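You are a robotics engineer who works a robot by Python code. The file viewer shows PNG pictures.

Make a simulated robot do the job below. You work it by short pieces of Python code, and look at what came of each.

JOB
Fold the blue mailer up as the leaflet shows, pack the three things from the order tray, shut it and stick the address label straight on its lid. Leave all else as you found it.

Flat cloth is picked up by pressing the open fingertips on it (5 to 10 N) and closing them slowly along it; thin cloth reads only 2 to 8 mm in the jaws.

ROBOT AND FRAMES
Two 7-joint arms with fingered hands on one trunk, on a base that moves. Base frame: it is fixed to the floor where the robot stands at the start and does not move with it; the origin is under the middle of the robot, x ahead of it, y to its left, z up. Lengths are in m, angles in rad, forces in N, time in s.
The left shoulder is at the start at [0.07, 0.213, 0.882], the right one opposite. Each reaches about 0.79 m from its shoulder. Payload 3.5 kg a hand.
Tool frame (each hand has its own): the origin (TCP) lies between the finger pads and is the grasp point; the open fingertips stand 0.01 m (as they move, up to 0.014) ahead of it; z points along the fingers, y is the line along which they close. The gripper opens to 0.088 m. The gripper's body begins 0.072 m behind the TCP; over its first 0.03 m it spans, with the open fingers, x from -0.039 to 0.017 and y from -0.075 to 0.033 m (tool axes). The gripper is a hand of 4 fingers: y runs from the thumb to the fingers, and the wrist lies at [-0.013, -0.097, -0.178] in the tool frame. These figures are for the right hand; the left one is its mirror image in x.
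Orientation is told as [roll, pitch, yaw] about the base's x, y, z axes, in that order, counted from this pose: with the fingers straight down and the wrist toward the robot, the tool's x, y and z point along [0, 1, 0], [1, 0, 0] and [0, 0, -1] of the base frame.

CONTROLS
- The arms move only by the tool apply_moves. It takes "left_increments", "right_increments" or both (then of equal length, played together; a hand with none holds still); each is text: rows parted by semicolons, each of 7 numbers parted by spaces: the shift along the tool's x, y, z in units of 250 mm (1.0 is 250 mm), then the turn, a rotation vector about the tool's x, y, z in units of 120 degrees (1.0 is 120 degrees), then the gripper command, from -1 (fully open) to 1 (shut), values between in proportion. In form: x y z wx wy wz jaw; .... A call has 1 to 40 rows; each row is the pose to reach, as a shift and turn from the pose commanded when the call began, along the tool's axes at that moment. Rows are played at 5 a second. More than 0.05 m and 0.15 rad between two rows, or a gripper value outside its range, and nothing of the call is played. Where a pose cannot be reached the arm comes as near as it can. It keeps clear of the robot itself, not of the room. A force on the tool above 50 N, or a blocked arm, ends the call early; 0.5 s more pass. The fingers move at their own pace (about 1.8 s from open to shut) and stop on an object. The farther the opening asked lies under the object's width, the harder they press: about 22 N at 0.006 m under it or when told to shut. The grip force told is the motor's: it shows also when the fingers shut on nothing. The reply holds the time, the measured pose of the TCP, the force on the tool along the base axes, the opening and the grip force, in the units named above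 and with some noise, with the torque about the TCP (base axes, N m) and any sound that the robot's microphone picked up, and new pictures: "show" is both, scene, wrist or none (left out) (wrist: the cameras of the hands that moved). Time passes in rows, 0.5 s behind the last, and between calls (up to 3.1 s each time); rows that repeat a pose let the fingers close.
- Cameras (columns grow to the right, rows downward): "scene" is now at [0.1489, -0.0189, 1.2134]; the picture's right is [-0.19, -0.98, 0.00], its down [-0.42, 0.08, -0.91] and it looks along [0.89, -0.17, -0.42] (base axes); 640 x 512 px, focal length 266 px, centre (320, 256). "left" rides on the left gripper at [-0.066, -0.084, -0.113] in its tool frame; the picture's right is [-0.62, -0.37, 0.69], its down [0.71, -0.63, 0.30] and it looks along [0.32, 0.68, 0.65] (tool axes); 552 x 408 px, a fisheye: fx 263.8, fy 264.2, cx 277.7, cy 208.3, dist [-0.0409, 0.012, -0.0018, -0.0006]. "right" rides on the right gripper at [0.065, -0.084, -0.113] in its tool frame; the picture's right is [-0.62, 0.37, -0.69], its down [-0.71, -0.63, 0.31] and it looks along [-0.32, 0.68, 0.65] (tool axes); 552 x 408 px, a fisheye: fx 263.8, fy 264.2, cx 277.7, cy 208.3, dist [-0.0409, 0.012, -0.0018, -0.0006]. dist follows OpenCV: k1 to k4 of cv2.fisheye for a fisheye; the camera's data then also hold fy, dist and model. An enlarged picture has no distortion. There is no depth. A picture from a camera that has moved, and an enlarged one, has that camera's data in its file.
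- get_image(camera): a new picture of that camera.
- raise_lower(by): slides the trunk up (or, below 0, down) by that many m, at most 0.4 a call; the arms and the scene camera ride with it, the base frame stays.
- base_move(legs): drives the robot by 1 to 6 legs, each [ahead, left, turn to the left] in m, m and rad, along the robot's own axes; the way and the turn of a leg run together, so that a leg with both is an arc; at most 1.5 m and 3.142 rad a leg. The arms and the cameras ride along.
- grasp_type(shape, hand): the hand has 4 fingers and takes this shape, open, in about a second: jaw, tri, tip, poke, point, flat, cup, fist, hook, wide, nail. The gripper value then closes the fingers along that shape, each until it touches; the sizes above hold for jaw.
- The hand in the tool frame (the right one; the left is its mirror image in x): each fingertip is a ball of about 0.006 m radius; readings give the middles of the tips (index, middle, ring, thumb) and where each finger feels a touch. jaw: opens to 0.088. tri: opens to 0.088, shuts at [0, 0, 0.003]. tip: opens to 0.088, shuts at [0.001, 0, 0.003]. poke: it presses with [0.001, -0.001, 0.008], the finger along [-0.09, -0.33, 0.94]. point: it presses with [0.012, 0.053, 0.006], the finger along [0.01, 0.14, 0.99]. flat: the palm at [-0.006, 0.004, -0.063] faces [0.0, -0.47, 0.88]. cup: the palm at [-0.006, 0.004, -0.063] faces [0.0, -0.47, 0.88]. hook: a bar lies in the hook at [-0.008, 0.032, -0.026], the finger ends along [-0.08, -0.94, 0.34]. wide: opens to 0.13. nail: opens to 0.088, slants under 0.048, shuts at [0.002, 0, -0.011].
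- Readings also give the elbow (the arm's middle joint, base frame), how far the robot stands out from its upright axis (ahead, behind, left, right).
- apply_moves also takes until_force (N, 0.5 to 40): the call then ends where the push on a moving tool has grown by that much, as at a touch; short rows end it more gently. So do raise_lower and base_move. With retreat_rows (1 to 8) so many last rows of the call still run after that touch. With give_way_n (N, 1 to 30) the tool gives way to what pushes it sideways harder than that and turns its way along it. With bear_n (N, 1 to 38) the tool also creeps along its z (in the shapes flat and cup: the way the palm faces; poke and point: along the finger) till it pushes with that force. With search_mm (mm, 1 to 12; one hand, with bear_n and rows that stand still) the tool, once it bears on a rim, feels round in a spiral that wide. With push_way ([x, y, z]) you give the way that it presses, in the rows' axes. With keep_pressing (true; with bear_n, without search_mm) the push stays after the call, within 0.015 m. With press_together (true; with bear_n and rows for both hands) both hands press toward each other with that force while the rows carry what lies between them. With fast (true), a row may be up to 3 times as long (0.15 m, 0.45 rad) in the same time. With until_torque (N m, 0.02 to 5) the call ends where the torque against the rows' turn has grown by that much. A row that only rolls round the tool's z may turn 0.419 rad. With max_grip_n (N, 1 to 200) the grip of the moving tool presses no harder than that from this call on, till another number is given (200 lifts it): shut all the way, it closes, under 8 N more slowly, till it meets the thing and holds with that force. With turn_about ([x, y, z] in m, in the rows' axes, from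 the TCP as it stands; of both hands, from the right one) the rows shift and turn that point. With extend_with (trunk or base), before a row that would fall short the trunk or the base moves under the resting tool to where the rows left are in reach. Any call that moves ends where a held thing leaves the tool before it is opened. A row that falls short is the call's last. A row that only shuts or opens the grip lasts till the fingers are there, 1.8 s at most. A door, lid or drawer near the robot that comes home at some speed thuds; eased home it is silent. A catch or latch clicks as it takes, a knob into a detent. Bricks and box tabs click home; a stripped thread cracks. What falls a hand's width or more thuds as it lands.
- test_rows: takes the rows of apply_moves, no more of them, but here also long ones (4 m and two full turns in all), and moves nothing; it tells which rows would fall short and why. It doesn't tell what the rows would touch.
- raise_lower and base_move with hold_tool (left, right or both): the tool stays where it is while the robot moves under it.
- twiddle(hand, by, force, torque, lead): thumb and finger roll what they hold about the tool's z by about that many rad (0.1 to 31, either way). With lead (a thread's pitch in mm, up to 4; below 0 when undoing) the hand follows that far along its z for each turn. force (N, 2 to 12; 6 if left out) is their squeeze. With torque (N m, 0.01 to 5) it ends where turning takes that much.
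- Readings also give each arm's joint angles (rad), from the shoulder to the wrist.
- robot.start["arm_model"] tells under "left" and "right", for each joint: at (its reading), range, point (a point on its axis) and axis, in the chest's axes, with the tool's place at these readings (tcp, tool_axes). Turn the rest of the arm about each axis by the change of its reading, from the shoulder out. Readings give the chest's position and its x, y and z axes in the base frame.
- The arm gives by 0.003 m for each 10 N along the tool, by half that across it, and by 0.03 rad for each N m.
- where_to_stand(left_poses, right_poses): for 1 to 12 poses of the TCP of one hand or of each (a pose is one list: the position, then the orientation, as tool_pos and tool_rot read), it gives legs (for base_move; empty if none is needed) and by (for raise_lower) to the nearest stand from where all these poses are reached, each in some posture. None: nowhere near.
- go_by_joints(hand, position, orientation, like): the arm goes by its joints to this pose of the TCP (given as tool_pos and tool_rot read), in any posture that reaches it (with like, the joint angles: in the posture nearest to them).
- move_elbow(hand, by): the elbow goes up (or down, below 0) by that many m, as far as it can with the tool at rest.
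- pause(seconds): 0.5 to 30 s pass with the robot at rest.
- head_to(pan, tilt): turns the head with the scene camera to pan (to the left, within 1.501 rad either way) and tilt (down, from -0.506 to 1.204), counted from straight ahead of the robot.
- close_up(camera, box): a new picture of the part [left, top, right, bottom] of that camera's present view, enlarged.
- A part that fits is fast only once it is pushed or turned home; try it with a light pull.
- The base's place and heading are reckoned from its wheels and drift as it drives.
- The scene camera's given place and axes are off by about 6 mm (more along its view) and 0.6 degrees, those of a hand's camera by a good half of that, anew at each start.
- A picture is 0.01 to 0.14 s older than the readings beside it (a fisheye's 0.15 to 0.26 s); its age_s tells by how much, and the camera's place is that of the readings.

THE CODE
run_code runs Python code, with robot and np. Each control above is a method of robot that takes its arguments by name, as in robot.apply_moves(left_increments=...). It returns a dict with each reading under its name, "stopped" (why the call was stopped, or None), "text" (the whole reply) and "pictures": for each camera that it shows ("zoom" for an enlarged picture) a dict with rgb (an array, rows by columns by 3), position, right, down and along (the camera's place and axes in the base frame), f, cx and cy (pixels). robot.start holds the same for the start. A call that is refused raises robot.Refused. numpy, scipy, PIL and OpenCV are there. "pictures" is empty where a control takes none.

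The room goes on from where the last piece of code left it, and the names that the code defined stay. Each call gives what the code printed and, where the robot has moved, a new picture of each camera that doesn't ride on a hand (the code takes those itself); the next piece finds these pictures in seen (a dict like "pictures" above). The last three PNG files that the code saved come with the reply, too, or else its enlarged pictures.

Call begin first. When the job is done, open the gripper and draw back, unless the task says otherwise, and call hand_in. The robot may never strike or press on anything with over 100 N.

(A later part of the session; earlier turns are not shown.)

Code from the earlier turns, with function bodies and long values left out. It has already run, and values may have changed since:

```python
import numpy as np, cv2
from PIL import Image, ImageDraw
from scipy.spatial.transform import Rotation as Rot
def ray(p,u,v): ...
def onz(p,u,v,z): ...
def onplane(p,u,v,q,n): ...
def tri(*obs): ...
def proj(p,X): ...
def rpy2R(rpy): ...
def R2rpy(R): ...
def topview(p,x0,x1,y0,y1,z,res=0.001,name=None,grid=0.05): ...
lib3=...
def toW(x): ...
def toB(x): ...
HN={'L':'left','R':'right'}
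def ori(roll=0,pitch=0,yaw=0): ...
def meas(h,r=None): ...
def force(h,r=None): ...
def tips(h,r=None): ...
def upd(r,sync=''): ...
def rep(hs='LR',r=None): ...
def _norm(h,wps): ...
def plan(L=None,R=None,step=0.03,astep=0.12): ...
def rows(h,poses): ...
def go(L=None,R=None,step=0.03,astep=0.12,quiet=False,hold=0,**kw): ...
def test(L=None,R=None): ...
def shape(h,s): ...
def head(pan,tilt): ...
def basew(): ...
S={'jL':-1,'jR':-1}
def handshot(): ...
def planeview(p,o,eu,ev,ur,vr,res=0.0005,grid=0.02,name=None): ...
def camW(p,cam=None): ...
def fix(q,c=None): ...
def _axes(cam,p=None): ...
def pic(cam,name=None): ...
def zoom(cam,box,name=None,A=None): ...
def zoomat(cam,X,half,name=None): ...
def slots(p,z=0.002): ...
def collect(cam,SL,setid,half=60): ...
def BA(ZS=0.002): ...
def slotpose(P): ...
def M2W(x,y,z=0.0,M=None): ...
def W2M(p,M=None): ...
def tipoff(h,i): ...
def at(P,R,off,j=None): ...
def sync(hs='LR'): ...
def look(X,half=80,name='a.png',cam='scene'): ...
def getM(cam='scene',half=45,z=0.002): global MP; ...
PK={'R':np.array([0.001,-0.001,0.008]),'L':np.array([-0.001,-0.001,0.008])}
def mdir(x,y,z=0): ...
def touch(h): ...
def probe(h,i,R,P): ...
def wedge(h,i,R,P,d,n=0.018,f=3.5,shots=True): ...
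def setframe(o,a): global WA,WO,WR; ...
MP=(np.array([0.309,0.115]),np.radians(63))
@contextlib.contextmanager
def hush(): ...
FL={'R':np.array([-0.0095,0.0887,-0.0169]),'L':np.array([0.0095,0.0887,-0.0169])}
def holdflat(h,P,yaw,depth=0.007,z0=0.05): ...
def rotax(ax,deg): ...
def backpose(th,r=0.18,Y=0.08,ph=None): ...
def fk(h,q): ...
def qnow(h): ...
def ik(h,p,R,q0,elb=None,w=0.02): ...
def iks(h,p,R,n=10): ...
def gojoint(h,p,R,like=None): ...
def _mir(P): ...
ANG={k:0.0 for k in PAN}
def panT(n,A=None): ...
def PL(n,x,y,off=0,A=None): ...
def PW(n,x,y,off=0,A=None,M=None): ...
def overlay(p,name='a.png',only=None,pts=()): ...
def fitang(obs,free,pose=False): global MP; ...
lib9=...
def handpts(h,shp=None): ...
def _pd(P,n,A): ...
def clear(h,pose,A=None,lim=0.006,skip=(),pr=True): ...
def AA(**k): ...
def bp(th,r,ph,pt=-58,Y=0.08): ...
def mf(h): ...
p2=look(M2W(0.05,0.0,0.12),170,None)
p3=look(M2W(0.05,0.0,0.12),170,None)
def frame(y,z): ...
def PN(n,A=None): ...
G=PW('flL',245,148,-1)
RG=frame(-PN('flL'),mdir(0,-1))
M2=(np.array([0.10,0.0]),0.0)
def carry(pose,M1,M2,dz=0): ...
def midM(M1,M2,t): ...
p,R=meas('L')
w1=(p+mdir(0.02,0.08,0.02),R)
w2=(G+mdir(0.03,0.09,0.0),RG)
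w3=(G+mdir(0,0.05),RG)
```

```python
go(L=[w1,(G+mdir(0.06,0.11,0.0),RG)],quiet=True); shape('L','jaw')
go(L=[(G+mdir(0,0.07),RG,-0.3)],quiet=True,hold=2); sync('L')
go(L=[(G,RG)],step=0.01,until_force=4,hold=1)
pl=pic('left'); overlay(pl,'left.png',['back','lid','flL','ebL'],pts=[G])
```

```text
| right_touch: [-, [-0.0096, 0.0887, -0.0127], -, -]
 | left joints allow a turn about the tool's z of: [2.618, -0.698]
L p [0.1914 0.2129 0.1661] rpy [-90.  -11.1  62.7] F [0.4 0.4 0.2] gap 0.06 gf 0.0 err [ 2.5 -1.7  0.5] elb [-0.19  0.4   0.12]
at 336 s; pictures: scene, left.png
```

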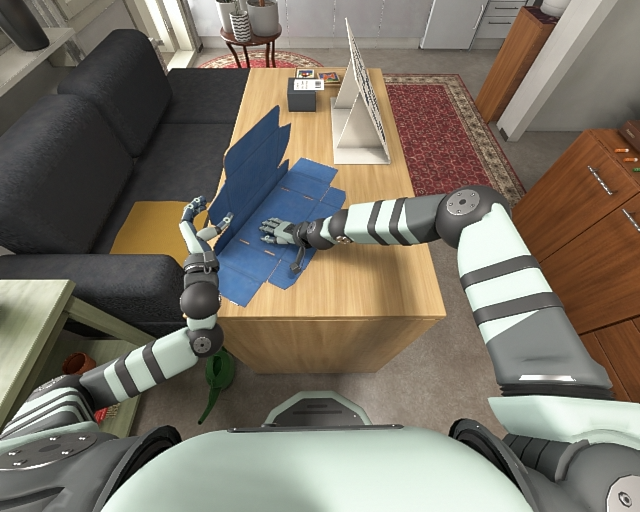

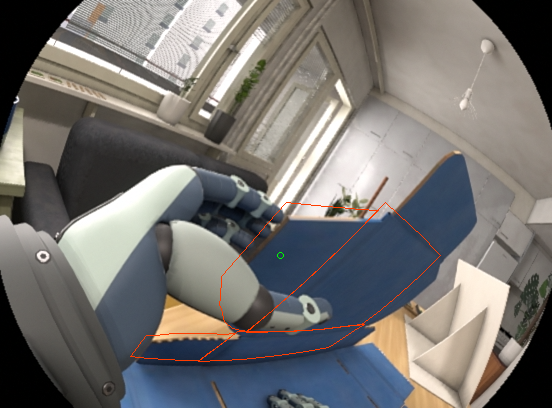

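```python
G2=G+mdir(-0.003,-0.012)
go(L=[(G2,RG)],step=0.01,quiet=True)
go(L=[(None,None,0.6)],hold=2,quiet=True); go(L=[(None,None,1)],hold=4,max_grip_n=15); print(touch('L'))
p=S['R'][0]
go(R=[(p+mdir(-0.01,0,0.03),),(p+mdir(-0.1,0,0.08),),([0.10,-0.27,0.15],ori(0,-8,20))],quiet=True)
M1=MP; g0=tuple(S['L'])
go(L=[carry(g0,M1,M1,0.002)]+[carry(g0,M1,midM(M1,M2,t),0.002) for t in (0.125,0.25,0.375,0.5)],step=0.006,astep=0.035,until_force=6)
MP=midM(M1,M2,0.5); getM()
overlay(look(M2W(0,0,0.08),170,None))
```

```text
| left_touch: [[-0.0035, 0.0014, 0.0037], [0.0109, 0.0013, 0.0026], [0.0229, 0.0008, 0.0008], [-0.0003, -0.0021, 0.0021]]
 | right_touch: [-, [-0.0088, 0.089, -0.0126], -, -]
 | left joints allow a turn about the tool's z of: [2.618, -0.698]
L p [0.1985 0.2044 0.1668] rpy [-89.8 -11.3  62.7] F [ 2.3 -1.   1.5] gap 0.0 gf 15.4 err [ 0.4 -2.   1.2] elb [-0.19  0.4   0.11]
[[0.0409, 0.1311, 0.1705], [0.0436, 0.1322, 0.1564], [0.0455, 0.1341, 0.1445], [0.0381, 0.1327, 0.1667]]
 | left_touch: [[-0.0045, 0.0009, 0.0039], [0.0077, 0.0008, 0.0037], [0.0232, -0.0006, 0.0009], [0.0008, -0.0027, 0.0014]]
 | left joints allow a turn about the tool's z of: [2.967, -4.189]
L p [0.1672 0.1889 0.1681] rpy [-90.  -11.1  31.4] F [0.1 0.1 0.6] gap 0.0 gf 15.2 err [ 2.4 -2.4  0.5] elb [-0.22  0.48  0.21]
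mailer [0.196 0.034] 28.7 n 3 res 0.0122
at 350 s; pictures: scene, a.png
```

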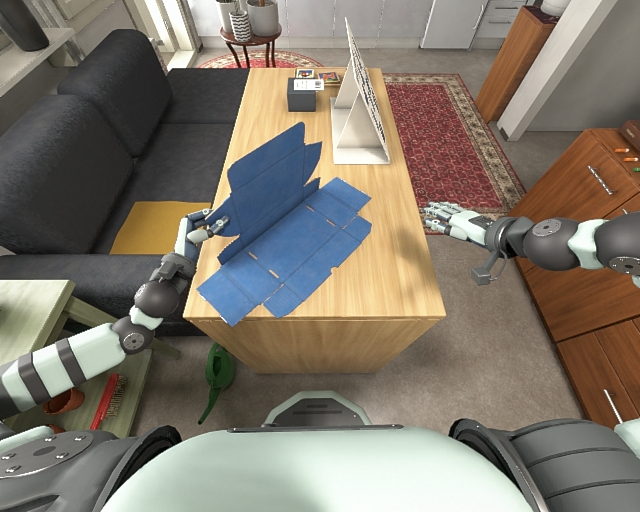

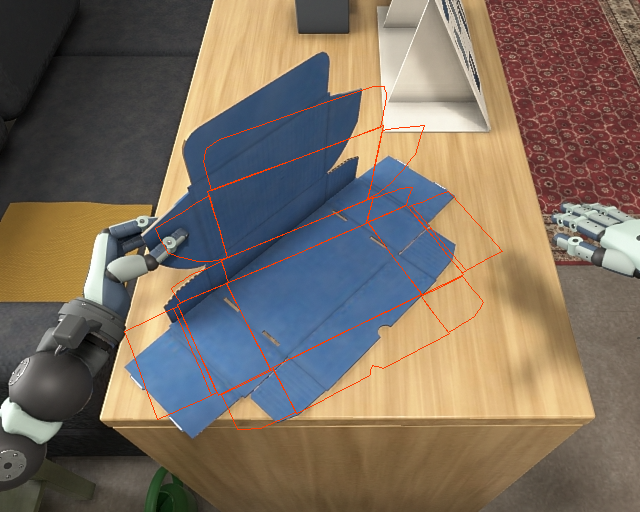

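```python
p=look(M2W(0,0,0.08),170,None)
fitang([(p,'iL',-72,272,194,436),(p,'iL',72,272,126,368),(p,'iR',72,-272,388,156),(p,'iR',-72,-272,454,195),(p,'front',-140,0,381,327),(p,'efR',-133,-190,455,246),(p,'flR',276,-173,362,91),(p,'lid',305,108,188,186),(p,'ebR',135,-190,357,158)],['back','lid'],pose=True)
overlay(p); print(W2M(meas('L')[0]))
```

```text
{'back': np.float64(101.4), 'lid': np.float64(-4.6)} [0.2265 0.0582] 47.5 px 3.3
[0.0565 0.132  0.1681]
at 350 s; pictures: a.png
```

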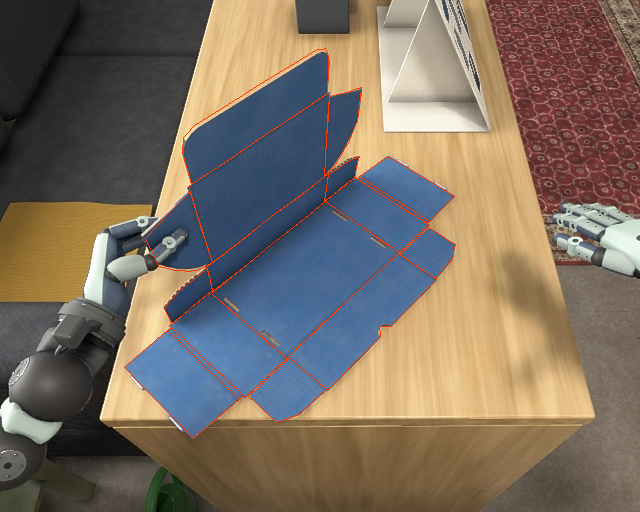

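```python
M1=MP; g0=tuple(S['L']); M2=(np.array([0.11,0.0]),0.0)
wps=[carry(g0,M1,midM(M1,M2,t)) for t in np.arange(1,9)/8]
test(L=wps)
go(L=wps[:6],step=0.006,astep=0.035,until_force=6)
MP=midM(M1,M2,0.75); getM()
overlay(look(M2W(0,0,0.08),170,None))
```

```text
every row is in reach
left fingertips at the last pose, as now bent (base frame): [[0.951, 0.411, 1.054], [0.951, 0.409, 1.041], [0.953, 0.407, 1.026], [0.953, 0.42, 1.047]]
 | left_touch: [[-0.0055, 0.0023, 0.0035], [0.0079, 0.0012, 0.0045], [0.0219, -0.0003, 0.0011], [0.0003, -0.0019, 0.0017]]
 | left joints allow a turn about the tool's z of: [1.047, -1.92]
L p [0.1683 0.1559 0.1683] rpy [-89.9 -11.2  -4.3] F [ 0.2  0.4 -0.4] gap 0.0 gf 14.6 err [ 1.6 -2.7  0.7] elb [-0.18  0.47  0.22]
mailer [0.1432 0.0142] 13.1 n 4 res 0.0003
at 354 s; pictures: scene, a.png
```

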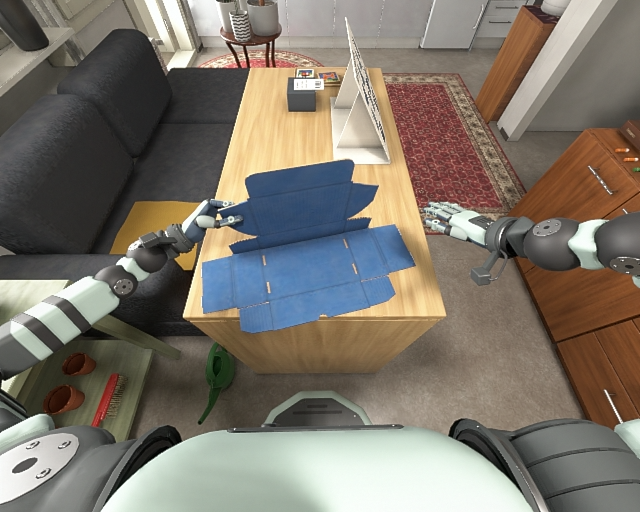

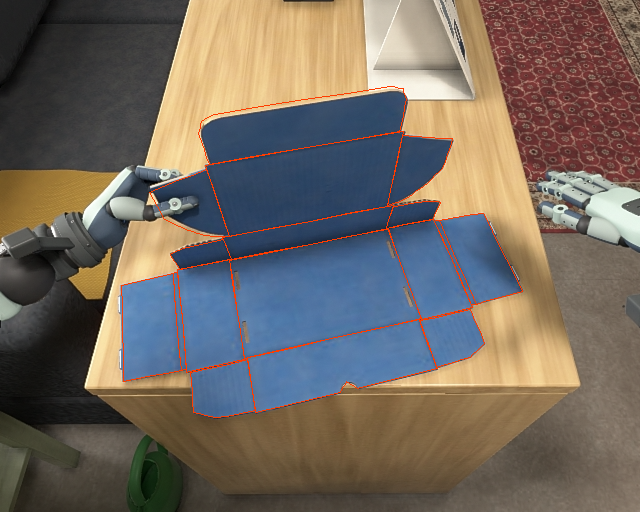

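```python
M1=MP; g0=tuple(S['L']); M2=(np.array([0.098,0.0]),0.0)
go(L=[carry(g0,M1,midM(M1,M2,t)) for t in (0.5,1)],step=0.006,astep=0.035,until_force=6,quiet=True)
MP=M2; getM()
p,R=S['L']; hp=p+R@[0,0,0.024]; Rz=rotax([0,0,1],12)
go(L=[(hp+Rz@(p-hp),Rz@R)],astep=0.04,quiet=True)
go(L=[(None,None,-0.3)],hold=4,quiet=True)
p,R=S['L']; go(L=[(p+R@[0,0,-0.09],)])
getM(); p=look(M2W(0,0,0.08),170,None); overlay(p)
```

```text
mailer [ 0.1202 -0.0055] 6.7 n 2 res 0.0002
 | left joints allow a turn about the tool's z of: [0.873, -1.745]
L p [0.1596 0.2239 0.1671] rpy [-90.  -11.   -5.3] F [-0.2 -0.3  1.1] gap 0.0551 gf 0.0 err [ 2.3 -2.  -0.5] elb [-0.2   0.49  0.24]
mailer [ 0.1116 -0.0049] 6.7 n 4 res 0.0003
at 362 s; pictures: scene, a.png
```

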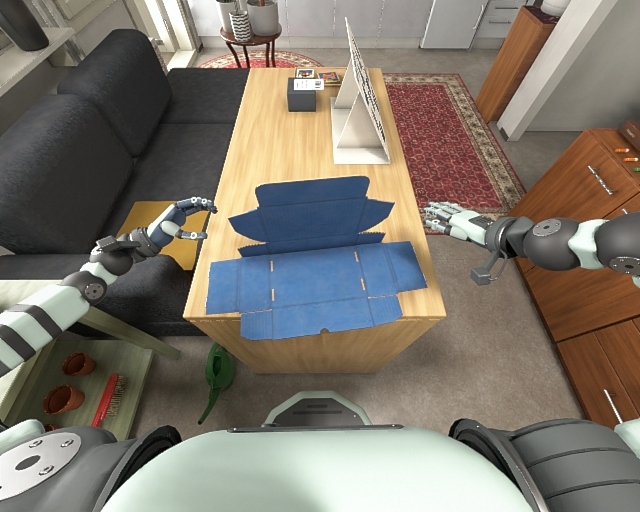

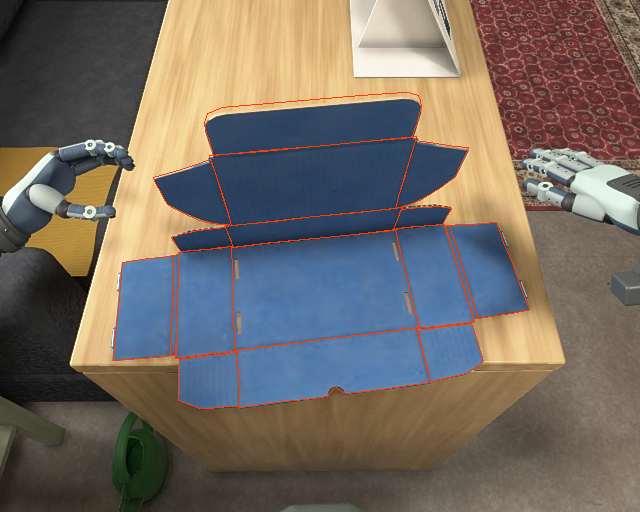

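```python
src=open('lib.py').read()
lib9=lib9.replace("b=np.sqrt(max(0.081**2-d*d,0))/2*0.9","b=np.sqrt(max(0.077**2-d*d,0))/2*0.9*(shp!='flat')"); exec(lib9); open('lib.py','a').write(lib9)
ANG.update(back=102,lid=-2); yawM=np.degrees(MP[1])
go(L=[([0.05,0.28,0.15],ori(-30,-20,-50))],quiet=True)
shape('R','poke'); shape('L','flat'); sync()
RH=ori(-15,0,yawM+80); RH=rotax([0,0,1],yawM+80)@ori(0,-15,0); PH=M2W(-0.008,0.02)
clear('R',at(PH+[0,0,0.002],RH,PK['R']),AA(front=125),lim=0.012)
def fp(th,ph,r=0.058,Y=0.07):
    P=PW('front',-78-r*1000,Y*1000,-9,AA(front=th))
    return at(P,rotax(mdir(0,1),ph)@ori(0,-60,yawM-62),FL['L'])
fpath=[(-15,0),(0,0),(20,10),(40,22),(60,36),(80,50),(100,64),(115,75),(125,82)]
for a in fpath: print(a,end=''); clear('L',fp(*a),AA(front=max(a[0],0)))
test(R=[at(PH+[0,-0.1,0.12],RH,PK['R']),at(PH,RH,PK['R'])])
p0_,R0_=fp(-15,0); pre=[(p0_+[-0.05,0.12,0.18],R0_),(p0_+[-0.05,0.12,0.0],R0_)]
test(L=pre+[fp(*a) for a in fpath])
```

```text
{'tip0:table': 0, 'tip0:base': -2, 'thenar:front': 0}
(-15, 0){}
(0, 0){'tip0:front': 6, 'tip1:front': -1, 'tip2:front': 4}
(20, 10){'tip1:front': -1, 'tip2:front': 2}
(40, 22){'tip1:front': 0, 'tip2:front': 0}
(60, 36){'tip1:front': 0, 'tip2:front': -1}
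(80, 50){'tip1:front': 0, 'tip2:front': -3}
(100, 64){'tip1:front': 0, 'tip2:front': -4, 'dip2:front': 6}
(115, 75){'tip1:front': 0, 'tip2:front': -5, 'dip2:front': 5}
(125, 82){'tip1:front': 0, 'tip2:front': -6, 'dip2:front': 5}
every row is in reach
right fingertips at the last pose, as now bent (base frame): [[0.826, 0.462, 0.883], [0.814, 0.451, 0.923], [0.81, 0.437, 0.93], [0.815, 0.464, 0.918]]
Traceback (most recent call last):
  File "code50", line 14, in <module>
    p0_,R0_=fp(-15,0); pre=[(p0_+[-0.05,0.12,0.18],R0_),(p0_+[-0.05,0.12,0.0],R0_)]
    ^^^^^^^
ValueError: too many values to unpack (expected 2)
at 367 s; pictures: scene
```

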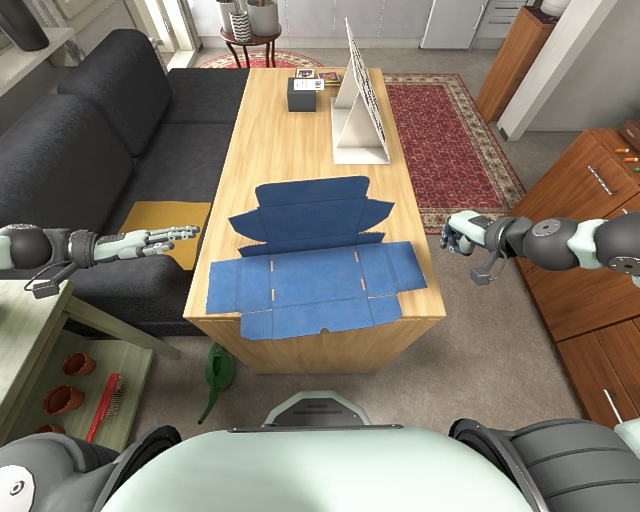

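```python
RH=ori(0,0,yawM+82); PH=M2W(-0.004,0.02)
clear('R',at(PH+[0,0,0.002],RH,PK['R']),AA(front=125),lim=0.012)
def holdpoke(h,P,R,n=12,pre=None):
    o=PK[h]
    go(**{h:(pre or [])+[at(P+[0,0,0.02],R,o)]},quiet=True,hold=1,step=0.02); S[h]=[meas(h)[0],R]
    with hush(): go(**{h:[at(P+[0,0,-0.004],R,o)]},step=0.002,until_force=2)
    S[h][1]=R
    go(**{h:[(None,)]},hold=5,bear_n=n,keep_pressing=True,quiet=True); print('hold',touch(h),mf(h))
holdpoke('R',PH,RH,16,[at(PH+mdir(-0.06,-0.2,0.12),RH,PK['R']),at(PH+mdir(-0.05,0,0.08),RH,PK['R'])])
pp,RR,_=fp(-15,0); pre=[(pp+[-0.05,0.12,0.18],RR),(pp+[-0.05,0.12,0.0],RR)]
test(L=pre+[fp(*a) for a in fpath]); print(pp,pp+RR@[0.013,-0.097,-0.178],pp+RR@[-0.066,-0.084,-0.113])
```

```text
{'tip0:table': 0, 'tip0:base': -2, 'thenar:front': 11, 'flange:lid': 12, 'wrist:lid': 3, 'wrist:tuck': 12}
hold [[-0.0066, 0.0249, 0.0015], None, None, None] [-1.91  1.67 13.98]
every row is in reach
left fingertips at the last pose, as now bent (base frame): [[0.856, 0.524, 0.954], [0.861, 0.517, 0.936], [0.872, 0.526, 0.921], [0.867, 0.552, 0.989]]
[-0.0521  0.0683 -0.107 ] [-0.1568  0.2423 -0.102 ] [-0.186   0.1457 -0.1232]
at 377 s; pictures: scene
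```

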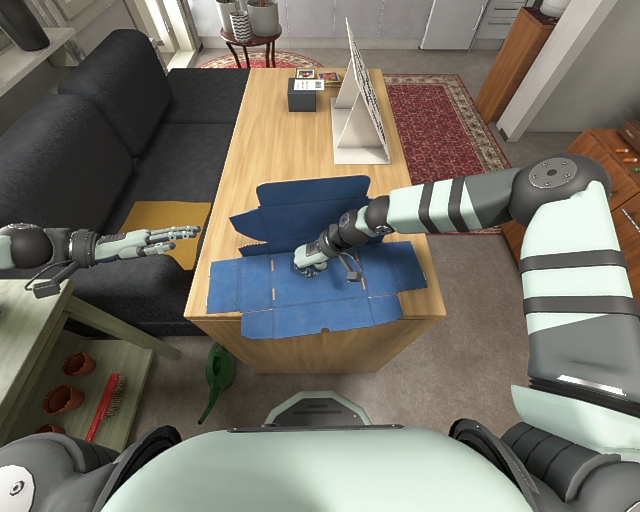

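```python
pre=[(pp+[-0.04,0.19,0.16],RR),(pp+[-0.04,0.19,0.0],RR)]
for w in pre+[((pre[0][0]+pre[1][0])/2,RR)]: clear('L',w,lim=0.015)
ok=go(L=pre+[fp(-15,0)],step=0.02,until_force=6)
if ok:
    go(L=[fp(*a) for a in fpath[1:5]],step=0.005,astep=0.06,hold=3,quiet=True); print(mf('L'),mf('R'),touch('L'))
    ANG['front']=60; overlay(look(M2W(-0.03,0,0.03),130,None))
```

```text
{}
{}
{}
 | right_touch: [[0.0037, 0.0041, 0.0095], -, -, -]
 | left joints allow a turn about the tool's z of: [1.222, -2.618]
L p [-0.0525  0.0678 -0.1056] rpy [  0.3 -60.  -55.5] F [-0.4 -0.  -0.1] gap 0.0805 gf 0.1 err [-0.3 -0.5  1.4] elb [-0.23  0.41  0.11]
[-2.7  -0.61 -3.9 ] [-0.1  -2.8  18.41] [None, [-0.1059, 0.0692, 0.0528], None, None]
at 405 s; pictures: scene, a.png
```

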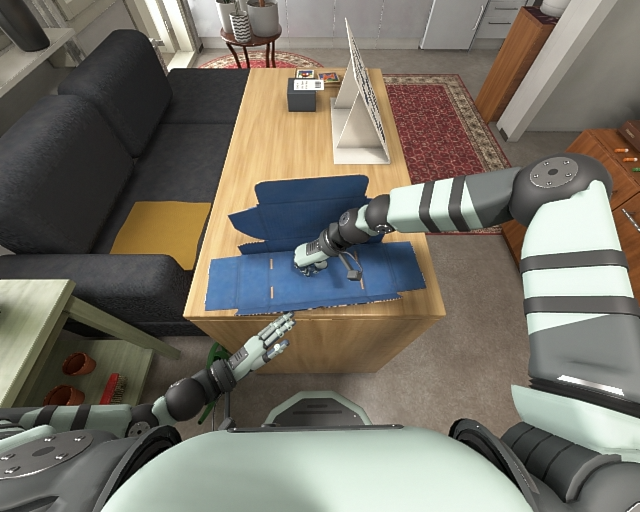

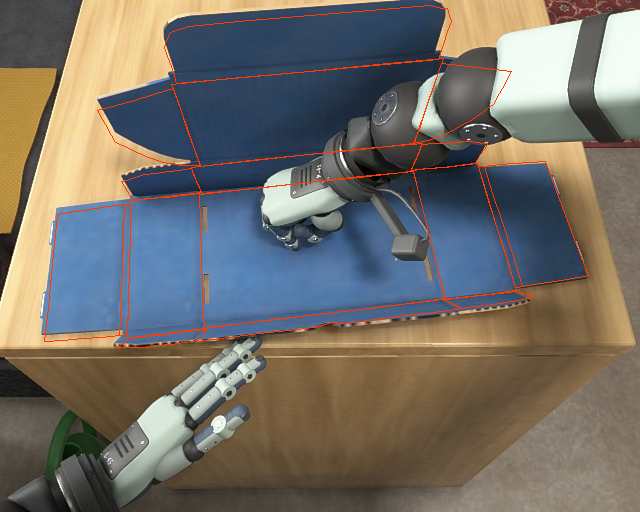

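```python
getM(); yawM=np.degrees(MP[1])
go(L=[fp(*a) for a in [(80,50),(100,64),(112,73),(121,80)]],step=0.005,astep=0.06,hold=10,quiet=True); print(mf('L'),mf('R'),touch('L'))
ANG['front']=122; pa=look(M2W(-0.03,0,0.03),130,None); ims=[overlay(pa,None,['base','front','efL','efR'])]
go(L=[fp(*a) for a in [(100,64),(80,50),(65,40)]],step=0.006,astep=0.08,hold=1,quiet=True)
ANG['front']=90; pb=look(M2W(-0.03,0,0.03),130,None); ims.append(overlay(pb,None,['base','front','efL','efR']))
Image.fromarray(np.hstack(ims)).save('a.png')
```

```text
mailer [ 0.1139 -0.0027] 5.6 n 2 res 0.0001
[-3.33 -1.03  2.63] [ 0.41 -2.54 17.55] [None, None, [-0.0522, 0.0805, 0.0439], None]
at 415 s; pictures: scene, a.png
```

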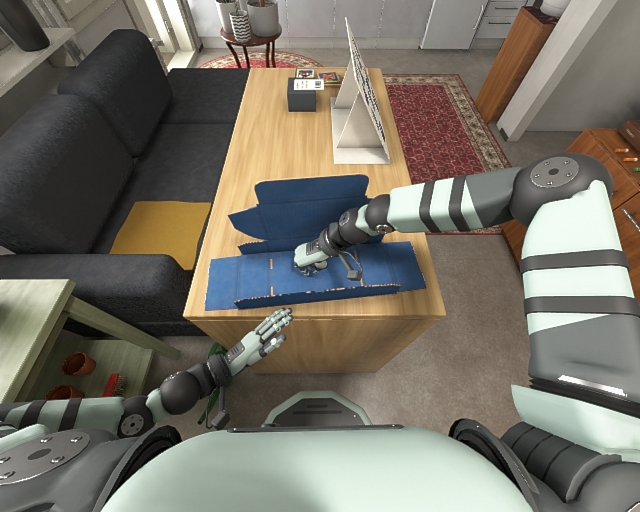

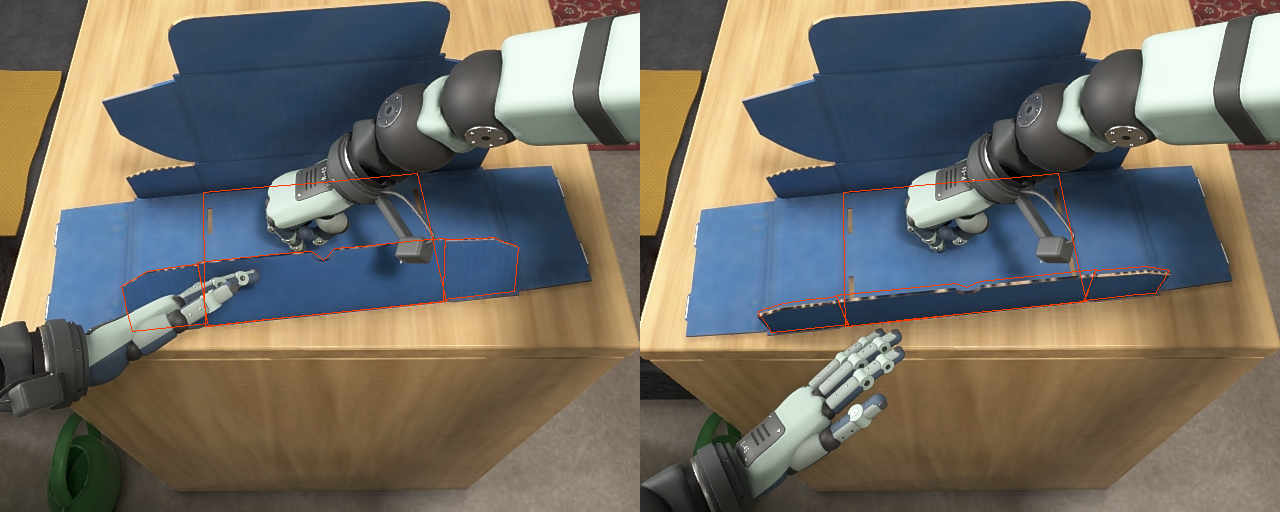

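```python
go(L=[fp(*a) for a in [(80,50),(100,64),(112,73),(124.5,82)]],step=0.005,astep=0.06,hold=10,quiet=True)
go(L=[fp(*a) for a in [(100,64),(80,50),(65,40)]],step=0.006,astep=0.08,hold=1,quiet=True)
RB=ori(0,-40,yawM-30)
def bk(th,r=0.125,Y=0.07):
    return at(PW('back',78+r*1000,Y*1000,8,AA(back=th)),RB,FL['L'])
p,R=S['L']; w=[(p+[-0.01,0.05,0.08],R),bk(135)]
for x in w+[bk(102)]: clear('L',x,AA(front=90),lim=0.012)
clear('L',bk(64),AA(front=90,back=64),lim=0.012)
test(L=w+[bk(102),bk(64)])
go(L=w,quiet=True)
go(L=[bk(t) for t in (110,100,90,80,72,66)],step=0.006,hold=8,quiet=True); print(mf('L'),mf('R'),touch('L'))
go(L=[bk(t) for t in (80,95,110,125)],step=0.008,quiet=True)
getM(); ANG.update(front=90,back=90,lid=0); pb=look(M2W(0.0,0,0.1),150,None); overlay(pb)
```

```text
{}
{'pip0:front': 10, 'prox0:front': -1, 'kn0:front': 4, 'prox1:front': 6, 'kn1:front': -1, 'kn1:efL': 3, 'prox2:front': 11, 'prox2:efL': 12, 'kn2:front': -1, 'kn2:efL': 0, 'thumb:front': -5, 'thip:front': 2}
{'tip1:lid': 2, 'tip2:lid': 1}
{'tip1:lid': 2, 'tip2:lid': -2, 'cam:front': -9, 'cam:efL': -1}
left hand would fall short: row 1, 2 (row 1: joint 4 at its end (1 is at the shoulder); short by 0.004 m and 0.0 rad; another posture of the arm reaches the last pose; with extend_with the robot looks for a place from which the rows are in reach)
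left fingertips at the last pose, as now bent (base frame): [[0.895, 0.355, 0.996], [0.91, 0.342, 0.999], [0.929, 0.345, 0.992], [0.881, 0.399, 0.99]]
 | left hand out of reach, approached as far as the arm can: row 5 (row 5: joint 4 at its end (1 is at the shoulder); short by 0.018 m and 0.105 rad)
 | right_touch: [[0.0043, 0.0066, 0.0084], -, -, -]
 | left joints allow a turn about the tool's z of: [1.571, 0.0]
L p [-0.0844  0.1193  0.0795] rpy [-41.3 -31.1 -25.5] F [ 0.2 -0.  -0.9] gap 0.0805 gf 0.1 err [-119.5   39.    64.7] elb [-0.28  0.51  0.31]
[-0.36  0.4   0.36] [ 0.24 -2.21 17.99] []
slots not seen
at 443 s; pictures: scene, a.png
```

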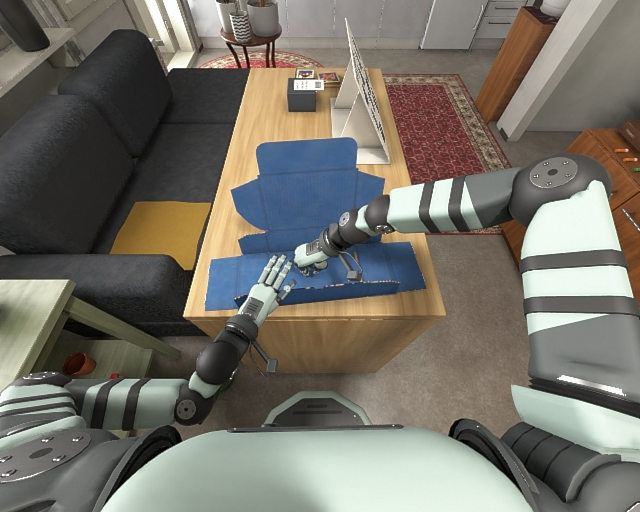

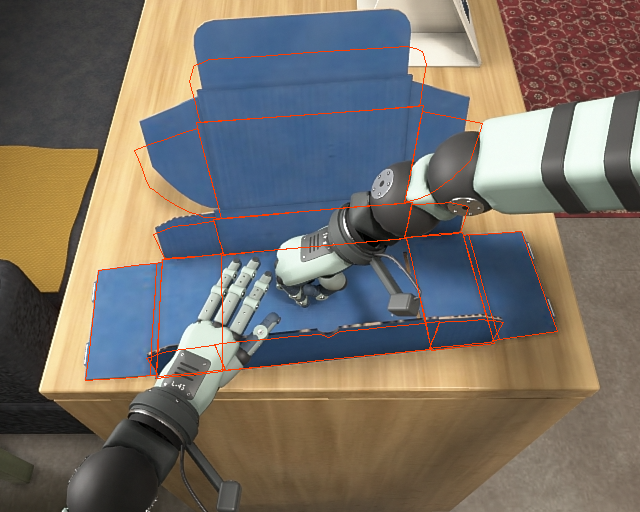

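```python
sync('L'); p,R=S['L']; go(L=[(p+[0,0.02,0.06],R),(p+[0.02,0.18,0.09],ori(0,-30,-55))],quiet=True)
getM(); pb=look(M2W(0.0,0,0.1),150,'a.png'); pl=pic('left','left.png')
```

```text
| left hand out of reach, approached as far as the arm can: row 3 (row 3: joint 4 at its end (1 is at the shoulder); short by 0.006 m and 0.0 rad)
 | right_touch: [[0.0038, 0.0062, 0.0094], -, -, -]
 | left joints allow a turn about the tool's z of: [2.094, 0.0]
L p [0.053  0.0974 0.0797] rpy [ -1.  -40.7 -24.4] F [-0.3 -0.2  0.1] gap 0.0805 gf 0.1 err [ -18.8 -164.5  -39.2] elb [-0.19  0.45  0.17]
slots not seen
at 445 s; pictures: scene, a.png, left.png
```

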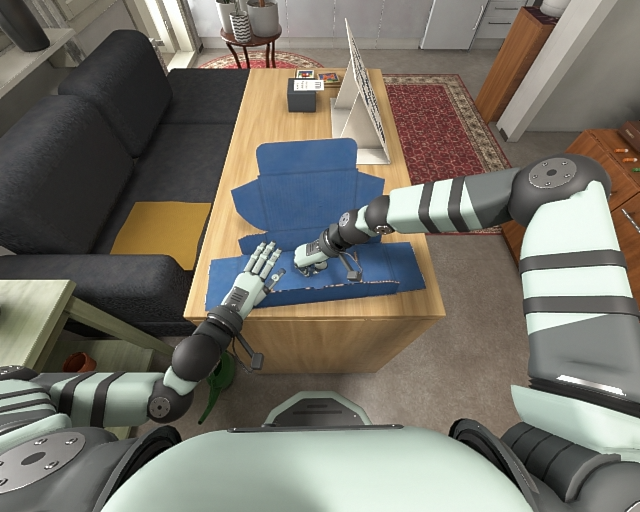

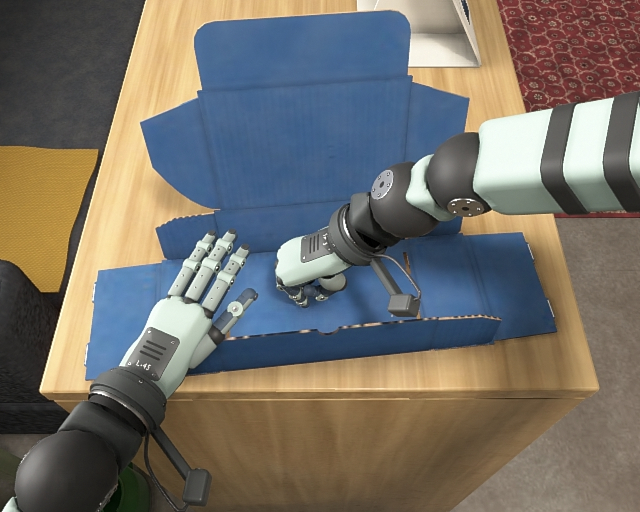

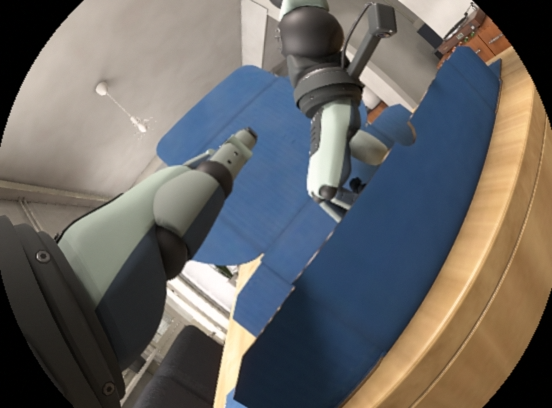

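```python
lib10=r'''
class Abort(Exception): pass
_go0=go if '_go0' not in globals() else _go0
def go(L=None,R=None,check=True,must=True,**kw):
    if check:
        P=plan(L,R,0.06,0.25)
        if len(next(iter(P.values())))<=40 and all(Rot.from_matrix(S[h][1].T@q[1]).magnitude()<2.9 for h in P for q in P[h]):
            t=robot.test_rows(**{HN[h]+'_increments':rows(h,P[h]) for h in P})['text']
            if 'every row is in reach' not in t: raise Abort(t.split('\n')[0]+' of %d'%len(next(iter(P.values()))))
    ok=_go0(L,R,**kw)
    if not ok and must and not ('until_force' in kw and 'as much as was asked' in (S['r']['stopped'] or '')): raise Abort('move ended short')
    return ok
def pathclear(h,wps,A=None,lim=0.005,skip=()):
    P=plan(**{h:wps},step=0.015,astep=0.15)[h]; w={}
    for i,q in enumerate(P):
        for k,v in clear(h,q,A,lim,skip,pr=False).items():
            if k not in w or v<w[k][0]: w[k]=(v,i)
    print(h,'path of',len(P),w); return w
'''
open('lib.py','a').write(lib10); exec(lib10)
sync('L'); p,R=S['L']; go(L=[(p+[0.02,0.07,0.01],ori(0,-38,-35)),([0.08,0.30,0.10],ori(0,-30,-60))],quiet=True)
getM(); pb=look(M2W(0.0,0,0.1),150,None)
fitang([(pb,'lid',305,108,197,91),(pb,'lid',305,-108,412,75),(pb,'back',154,117,216,210),(pb,'ebL',135,190,156,228),(pb,'flL',276,173,140,122),(pb,'flR',276,-173,469,97),(pb,'efR',-133,-190,500,319),(pb,'front',-151,11,317,331)],['back','lid','front','flL','flR'])
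overlay(pb)
```

```text
| right_touch: [[0.0035, 0.0056, 0.0089], -, -, -]
 | left joints allow a turn about the tool's z of: [0.698, -1.92]
L p [0.0761 0.3027 0.1068] rpy [ -0.4 -29.2 -59.4] F [-0.4  0.3 -0.2] gap 0.0805 gf 0.0 err [-3.9  2.7  6.8] elb [-0.28  0.51  0.32]
Traceback (most recent call last):
  File "code56", line 22, in <module>
    sync('L'); p,R=S['L']; go(L=[(p+[0.02,0.07,0.01],ori(0,-38,-35)),([0.08,0.30,0.10],ori(0,-30,-60))],quiet=True)
                           ~~^^^^^^^^^^^^^^^^^^^^^^^^^^^^^^^^^^^^^^^^^^^^^^^^^^^^^^^^^^^^^^^^^^^^^^^^^^^^^^^^^^^^^^
Abort: move ended short
at 447 s; pictures: scene
```

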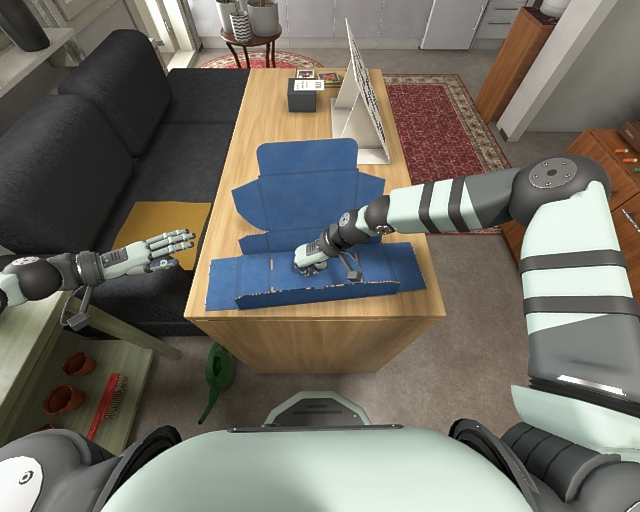

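```python
s=lib3[lib3.index('def go('):lib3.index('def test(')].replace('def go(','def _go0(').replace('>0.008','>0.013'); exec(s); open('lib.py','a').write('\n'+s)
getM(); pb=look(M2W(0.0,0,0.1),150,None)
fitang([(pb,'lid',305,108,197,91),(pb,'lid',305,-108,412,75),(pb,'back',154,117,216,210),(pb,'ebL',135,190,156,228),(pb,'flL',276,173,140,122),(pb,'flR',276,-173,469,97),(pb,'efR',-133,-190,500,319),(pb,'front',-151,11,317,331)],['back','lid','front','flL','flR'])
overlay(pb)
```

```text
slots not seen
{'back': np.float64(78.0), 'lid': np.float64(-2.2), 'front': np.float64(94.5), 'flL': np.float64(1.0), 'flR': np.float64(-1.9)} [ 0.1139 -0.0027] 5.6 px 2.7
at 447 s; pictures: a.png
```

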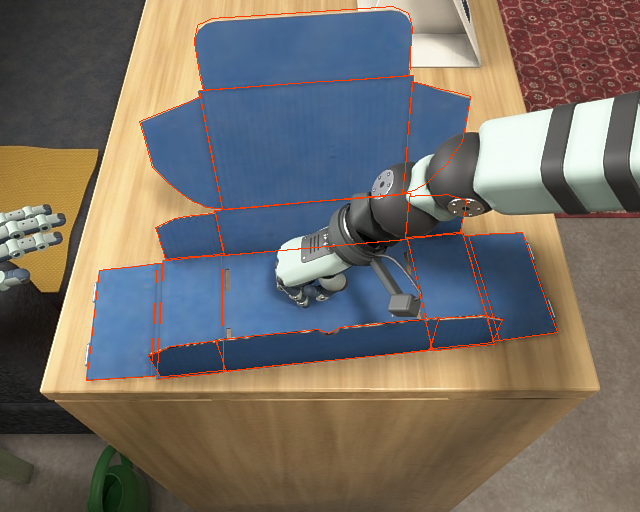

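```python
sync('R'); p,R=S['R']
w=[(p+[0,0,0.02],R),(p+mdir(0,-0.05,0.09),R),(p+mdir(0,-0.22,0.10),R)]
pathclear('R',w); go(R=w,quiet=True); shape('R','flat'); sync('R')
Rf=ori(0,-8,yawM+90); P=M2W(-0.0,-0.085)
w=[at(P+mdir(0,-0.06,0.07),Rf,FL['R']),at(P+[0,0,0.012],Rf,FL['R'])]
pathclear('R',w); clear('R',w[-1],AA(back=125),lim=0.012)
def bk2(th,r=0.14,Y=0.06,off=-8):
    A=AA(back=th); Rr=rotax(mdir(0,-1),th-90)@frame(mdir(1,0),mdir(0,-1))@rotax([1,0,0],25)
    return at(PW('back',78+r*1000,Y*1000,off,A),Rr,FL['L'])
print(np.degrees(R2rpy(bk2(90)[1])))
for t in (78,100,120): clear('L',bk2(t),AA(back=t),lim=0.012)
```

```text
R path of 20 {}
R path of 11 {'tip0:base': (5, 10), 'tip1:base': (3, 10), 'tip2:base': (4, 10)}
{'tip0:table': 7, 'tip0:base': 5, 'tip1:table': 5, 'tip1:base': 3, 'tip2:table': 6, 'tip2:base': 4}
[-90.      0.    -19.378]
{'tip0:lid': -6, 'dip0:lid': 1, 'pip0:lid': 7, 'pip0:flL': 10, 'tip1:lid': -3, 'dip1:lid': -4, 'pip1:lid': 4, 'pip1:flL': 9, 'tip2:lid': -8, 'dip2:lid': -1, 'pip2:lid': 6, 'pip2:flL': 9}
{'tip0:lid': -6, 'dip0:lid': 1, 'pip0:lid': 7, 'pip0:flL': 10, 'tip1:lid': -3, 'dip1:lid': -4, 'pip1:lid': 4, 'pip1:flL': 9, 'tip2:lid': -8, 'dip2:lid': -1, 'pip2:lid': 6, 'pip2:flL': 9}
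{'tip0:lid': -6, 'dip0:lid': 1, 'pip0:lid': 7, 'pip0:flL': 10, 'tip1:lid': -3, 'dip1:lid': -4, 'pip1:lid': 4, 'pip1:flL': 9, 'tip2:lid': -8, 'dip2:lid': -1, 'pip2:lid': 6, 'pip2:flL': 9}
at 452 s; pictures: scene
```

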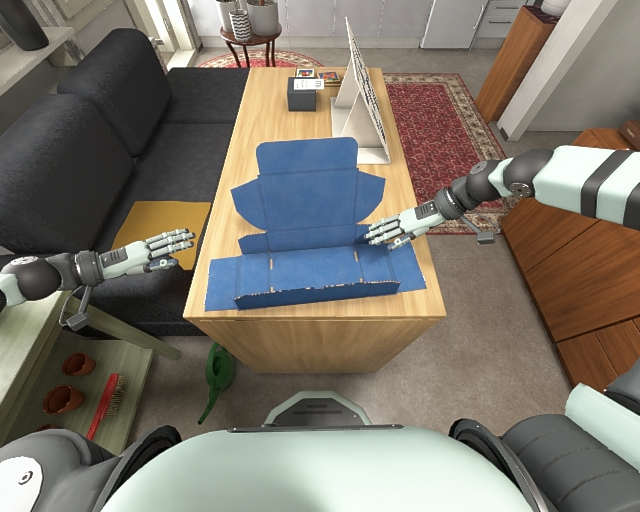

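```python
holdflat('R',M2W(0.0,-0.085),yawM+90,depth=0.010)
shape('L','jaw'); sync('L'); JM={'L':np.array([0.009,0.05,0.003]),'R':np.array([-0.009,0.05,0.003])}
def bk2(th,r=0.155,Y=0.122,off=-8):
    A=AA(back=th); Rr=rotax(mdir(0,-1),(th-90)*0.8)@frame(mdir(1,0),mdir(0,-1))@rotax([1,0,0],10)
    return at(PW('back',78+r*1000,Y*1000,off,A),Rr,FL['L']*0+JM['L'])
for t in (78,100,120): clear('L',bk2(t),AA(back=t,lid=0),lim=0.008)
w=[bk2(78,Y=0.21,off=-35),bk2(78,off=-30)]
pathclear('L',w); test(L=w+[bk2(t) for t in (78,100,120)])
```

```text
hold [ 0.0004 -0.0819  0.0064] [-1.24, 0.17, 6.45]
{'tip0:flL': -1, 'dip0:flL': 3, 'pip0:flL': 7, 'prox0:flL': -1, 'tip1:lid': 7, 'tip1:flL': -1, 'dip1:flL': 2, 'pip1:flL': 5, 'prox1:flL': -2, 'tip2:flL': 1, 'dip2:flL': 6, 'prox2:flL': 1}
{'tip0:flL': 0, 'dip0:flL': 4, 'pip0:flL': 8, 'prox0:flL': 0, 'tip1:lid': 7, 'tip1:flL': -1, 'dip1:flL': 2, 'pip1:flL': 5, 'prox1:flL': -2, 'tip2:flL': 0, 'dip2:flL': 5, 'prox2:flL': 0}
{'tip0:flL': 1, 'dip0:flL': 5, 'prox0:flL': 1, 'tip1:lid': 7, 'tip1:flL': -1, 'dip1:flL': 2, 'pip1:flL': 5, 'prox1:flL': -2, 'tip2:flL': -1, 'dip2:flL': 4, 'pip2:flL': 8, 'prox2:flL': 0}
L path of 18 {}
every row is in reach
left fingertips at the last pose, as now bent (base frame): [[0.931, 0.477, 1.034], [0.931, 0.471, 1.021], [0.936, 0.465, 1.009], [0.926, 0.567, 0.989]]
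at 460 s; pictures: scene
```

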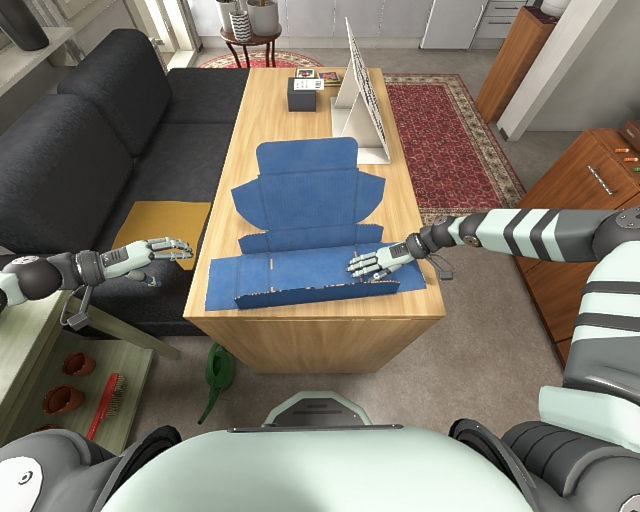

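```python
go(R=[(S['R'][0]+[0,0,-0.005],)],hold=3,quiet=True); print(mf('R'))
def bk2(th,r=0.155,Y=0.120,off=-8):
    A=AA(back=th); Rr=rotax(mdir(0,-1),(th-90)*0.8)@frame(mdir(1,0),mdir(0,-1))@rotax([1,0,0],-6)
    return at(PW('back',78+r*1000,Y*1000,off,A),Rr,JM['L'])
w=[bk2(78,Y=0.21,off=-35),bk2(78,off=-30)]
assert not pathclear('L',w,lim=0.003)
go(L=w,quiet=True)
ims=[]
for t in (90,100,112):
    go(L=[bk2(t)],step=0.006,hold=6,quiet=True); print(t,mf('L'),touch('L'))
pa=look(M2W(0.0,0,0.1),150,None); ANG.update(back=105,lid=8); ims.append(overlay(pa,None))
go(L=[bk2(t) for t in (100,90,80)],step=0.008,quiet=True,hold=2)
pb=look(M2W(0.0,0,0.1),150,None); ANG.update(back=88,lid=0); ims.append(overlay(pb,None)); Image.fromarray(np.hstack(ims)).save('a.png')
```

```text
[-0.23 -2.38 13.8 ]
L path of 20 {'prox0:flL': (1, 19), 'kn0:flL': (3, 19), 'prox1:flL': (1, 19), 'kn1:flL': (2, 19), 'kn2:flL': (3, 19)}
Traceback (most recent call last):
  File "code60", line 6, in <module>
    assert not pathclear('L',w,lim=0.003)
           ^^^^^^^^^^^^^^^^^^^^^^^^^^^^^^
AssertionError
at 461 s; pictures: scene
```

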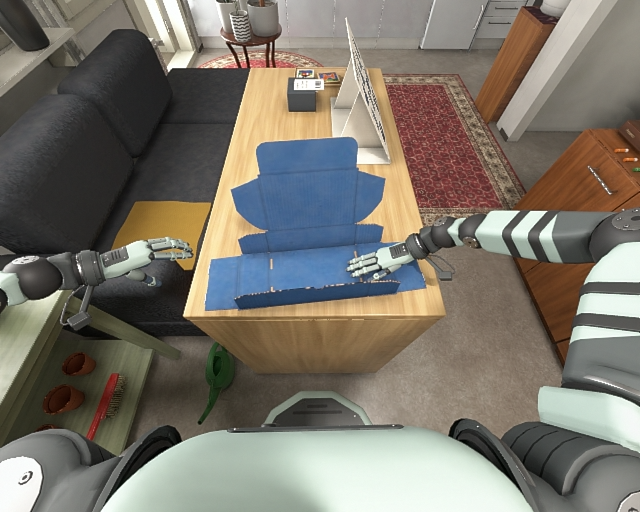

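```python
go(L=[(None,None,0.1)],hold=4,quiet=True); o=tipoff('L',1); print(o)
def bk2(th,r=0.155,Y=0.122,off=-8):
    A=AA(back=th,lid=0); Rr=rotax(mdir(0,-1),(th-90)*0.8)@frame(mdir(1,0),mdir(0,-1))@rotax([1,0,0],8)
    return at(PW('back',78+r*1000,Y*1000,off,A),Rr,o)
w=[bk2(78,Y=0.21,off=-22),bk2(78,off=-22)]
assert not pathclear('L',w,lim=0.003); clear('L',bk2(100),AA(back=100,lid=0))
go(L=w,quiet=True)
ims=[]
for t in (90,100,112):
    go(L=[bk2(t)],step=0.006,hold=6,quiet=True); print(t,mf('L'),touch('L'))
pa=look(M2W(0.0,0,0.1),150,None); ANG.update(back=105,lid=8); ims.append(overlay(pa,None))
go(L=[bk2(t) for t in (100,90,84)],step=0.008,quiet=True,hold=2); print(touch('L'))
pb=look(M2W(0.0,0,0.1),150,None); ANG.update(back=88,lid=0); ims.append(overlay(pb,None)); Image.fromarray(np.hstack(ims)).save('a.png')
```

```text
[0.0095 0.0263 0.0022]
L path of 18 {}
{'tip0:flL': -1, 'tip1:flL': -1, 'tip2:flL': -1}
90 [ 0.03 -0.12  0.13] []
100 [ 0.24 -0.16  0.13] []
112 [ 0.85 -0.01  0.03] [None, None, [0.0277, 0.1255, 0.1355], None]
[]
at 481 s; pictures: scene, a.png
```

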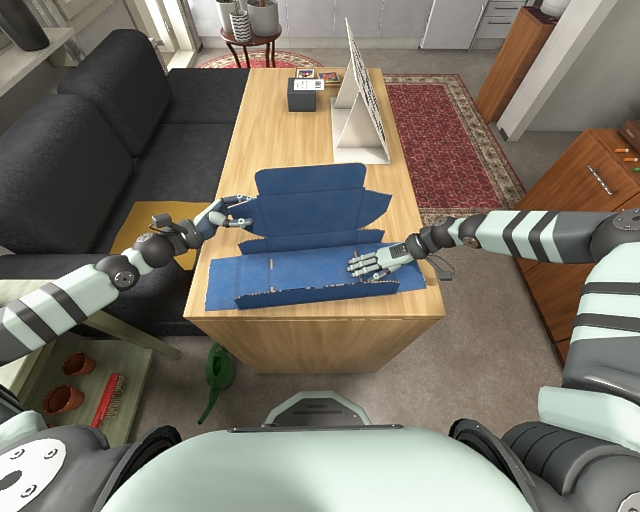

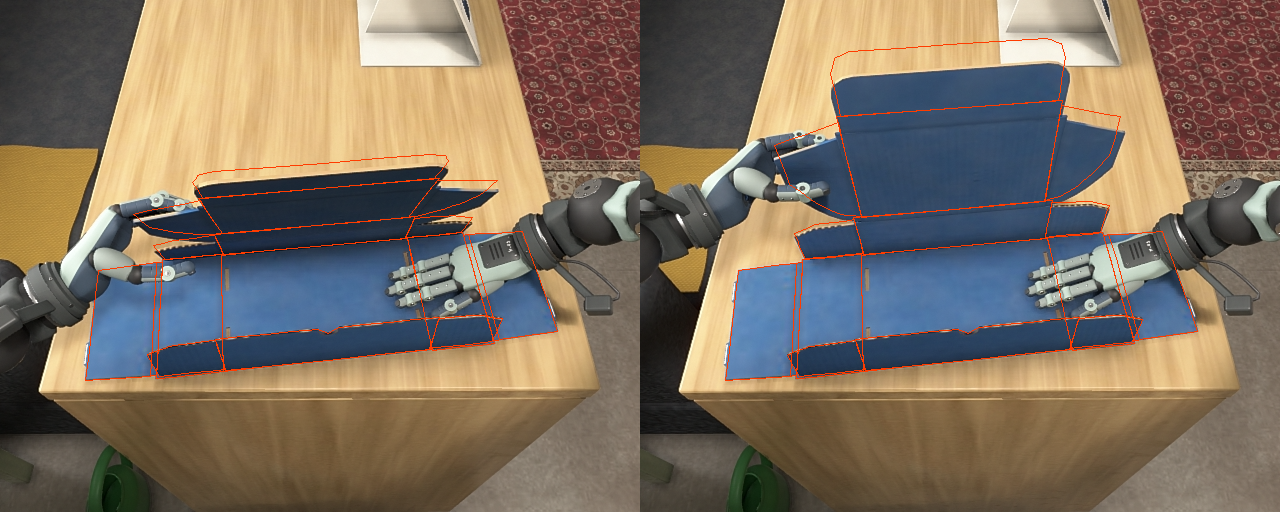

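```python
ot=tipoff('L',3); Rr=bk2(86)[1]
def bk3(th): return at(PW('back',78+155,124,8,AA(back=th,lid=0)),Rr,ot)
go(L=[bk3(95),bk3(79)],step=0.006,hold=3,quiet=True); print(mf('L'),touch('L'))
pa=look(M2W(0.0,0,0.1),150,None); ANG.update(back=79,lid=0); ims=[overlay(pa,None)]
go(L=[bk3(93)],step=0.006,hold=2,quiet=True)
p,R=S['L']; go(L=[(p+mdir(0,0.10),R)],quiet=True)
pb=look(M2W(0.0,0,0.1),150,None); ANG.update(back=88,lid=0); ims.append(overlay(pb,None)); Image.fromarray(np.hstack(ims)).save('a.png')
```

```text
[-0.45 -0.04 -0.4 ] []
at 487 s; pictures: scene, a.png
```

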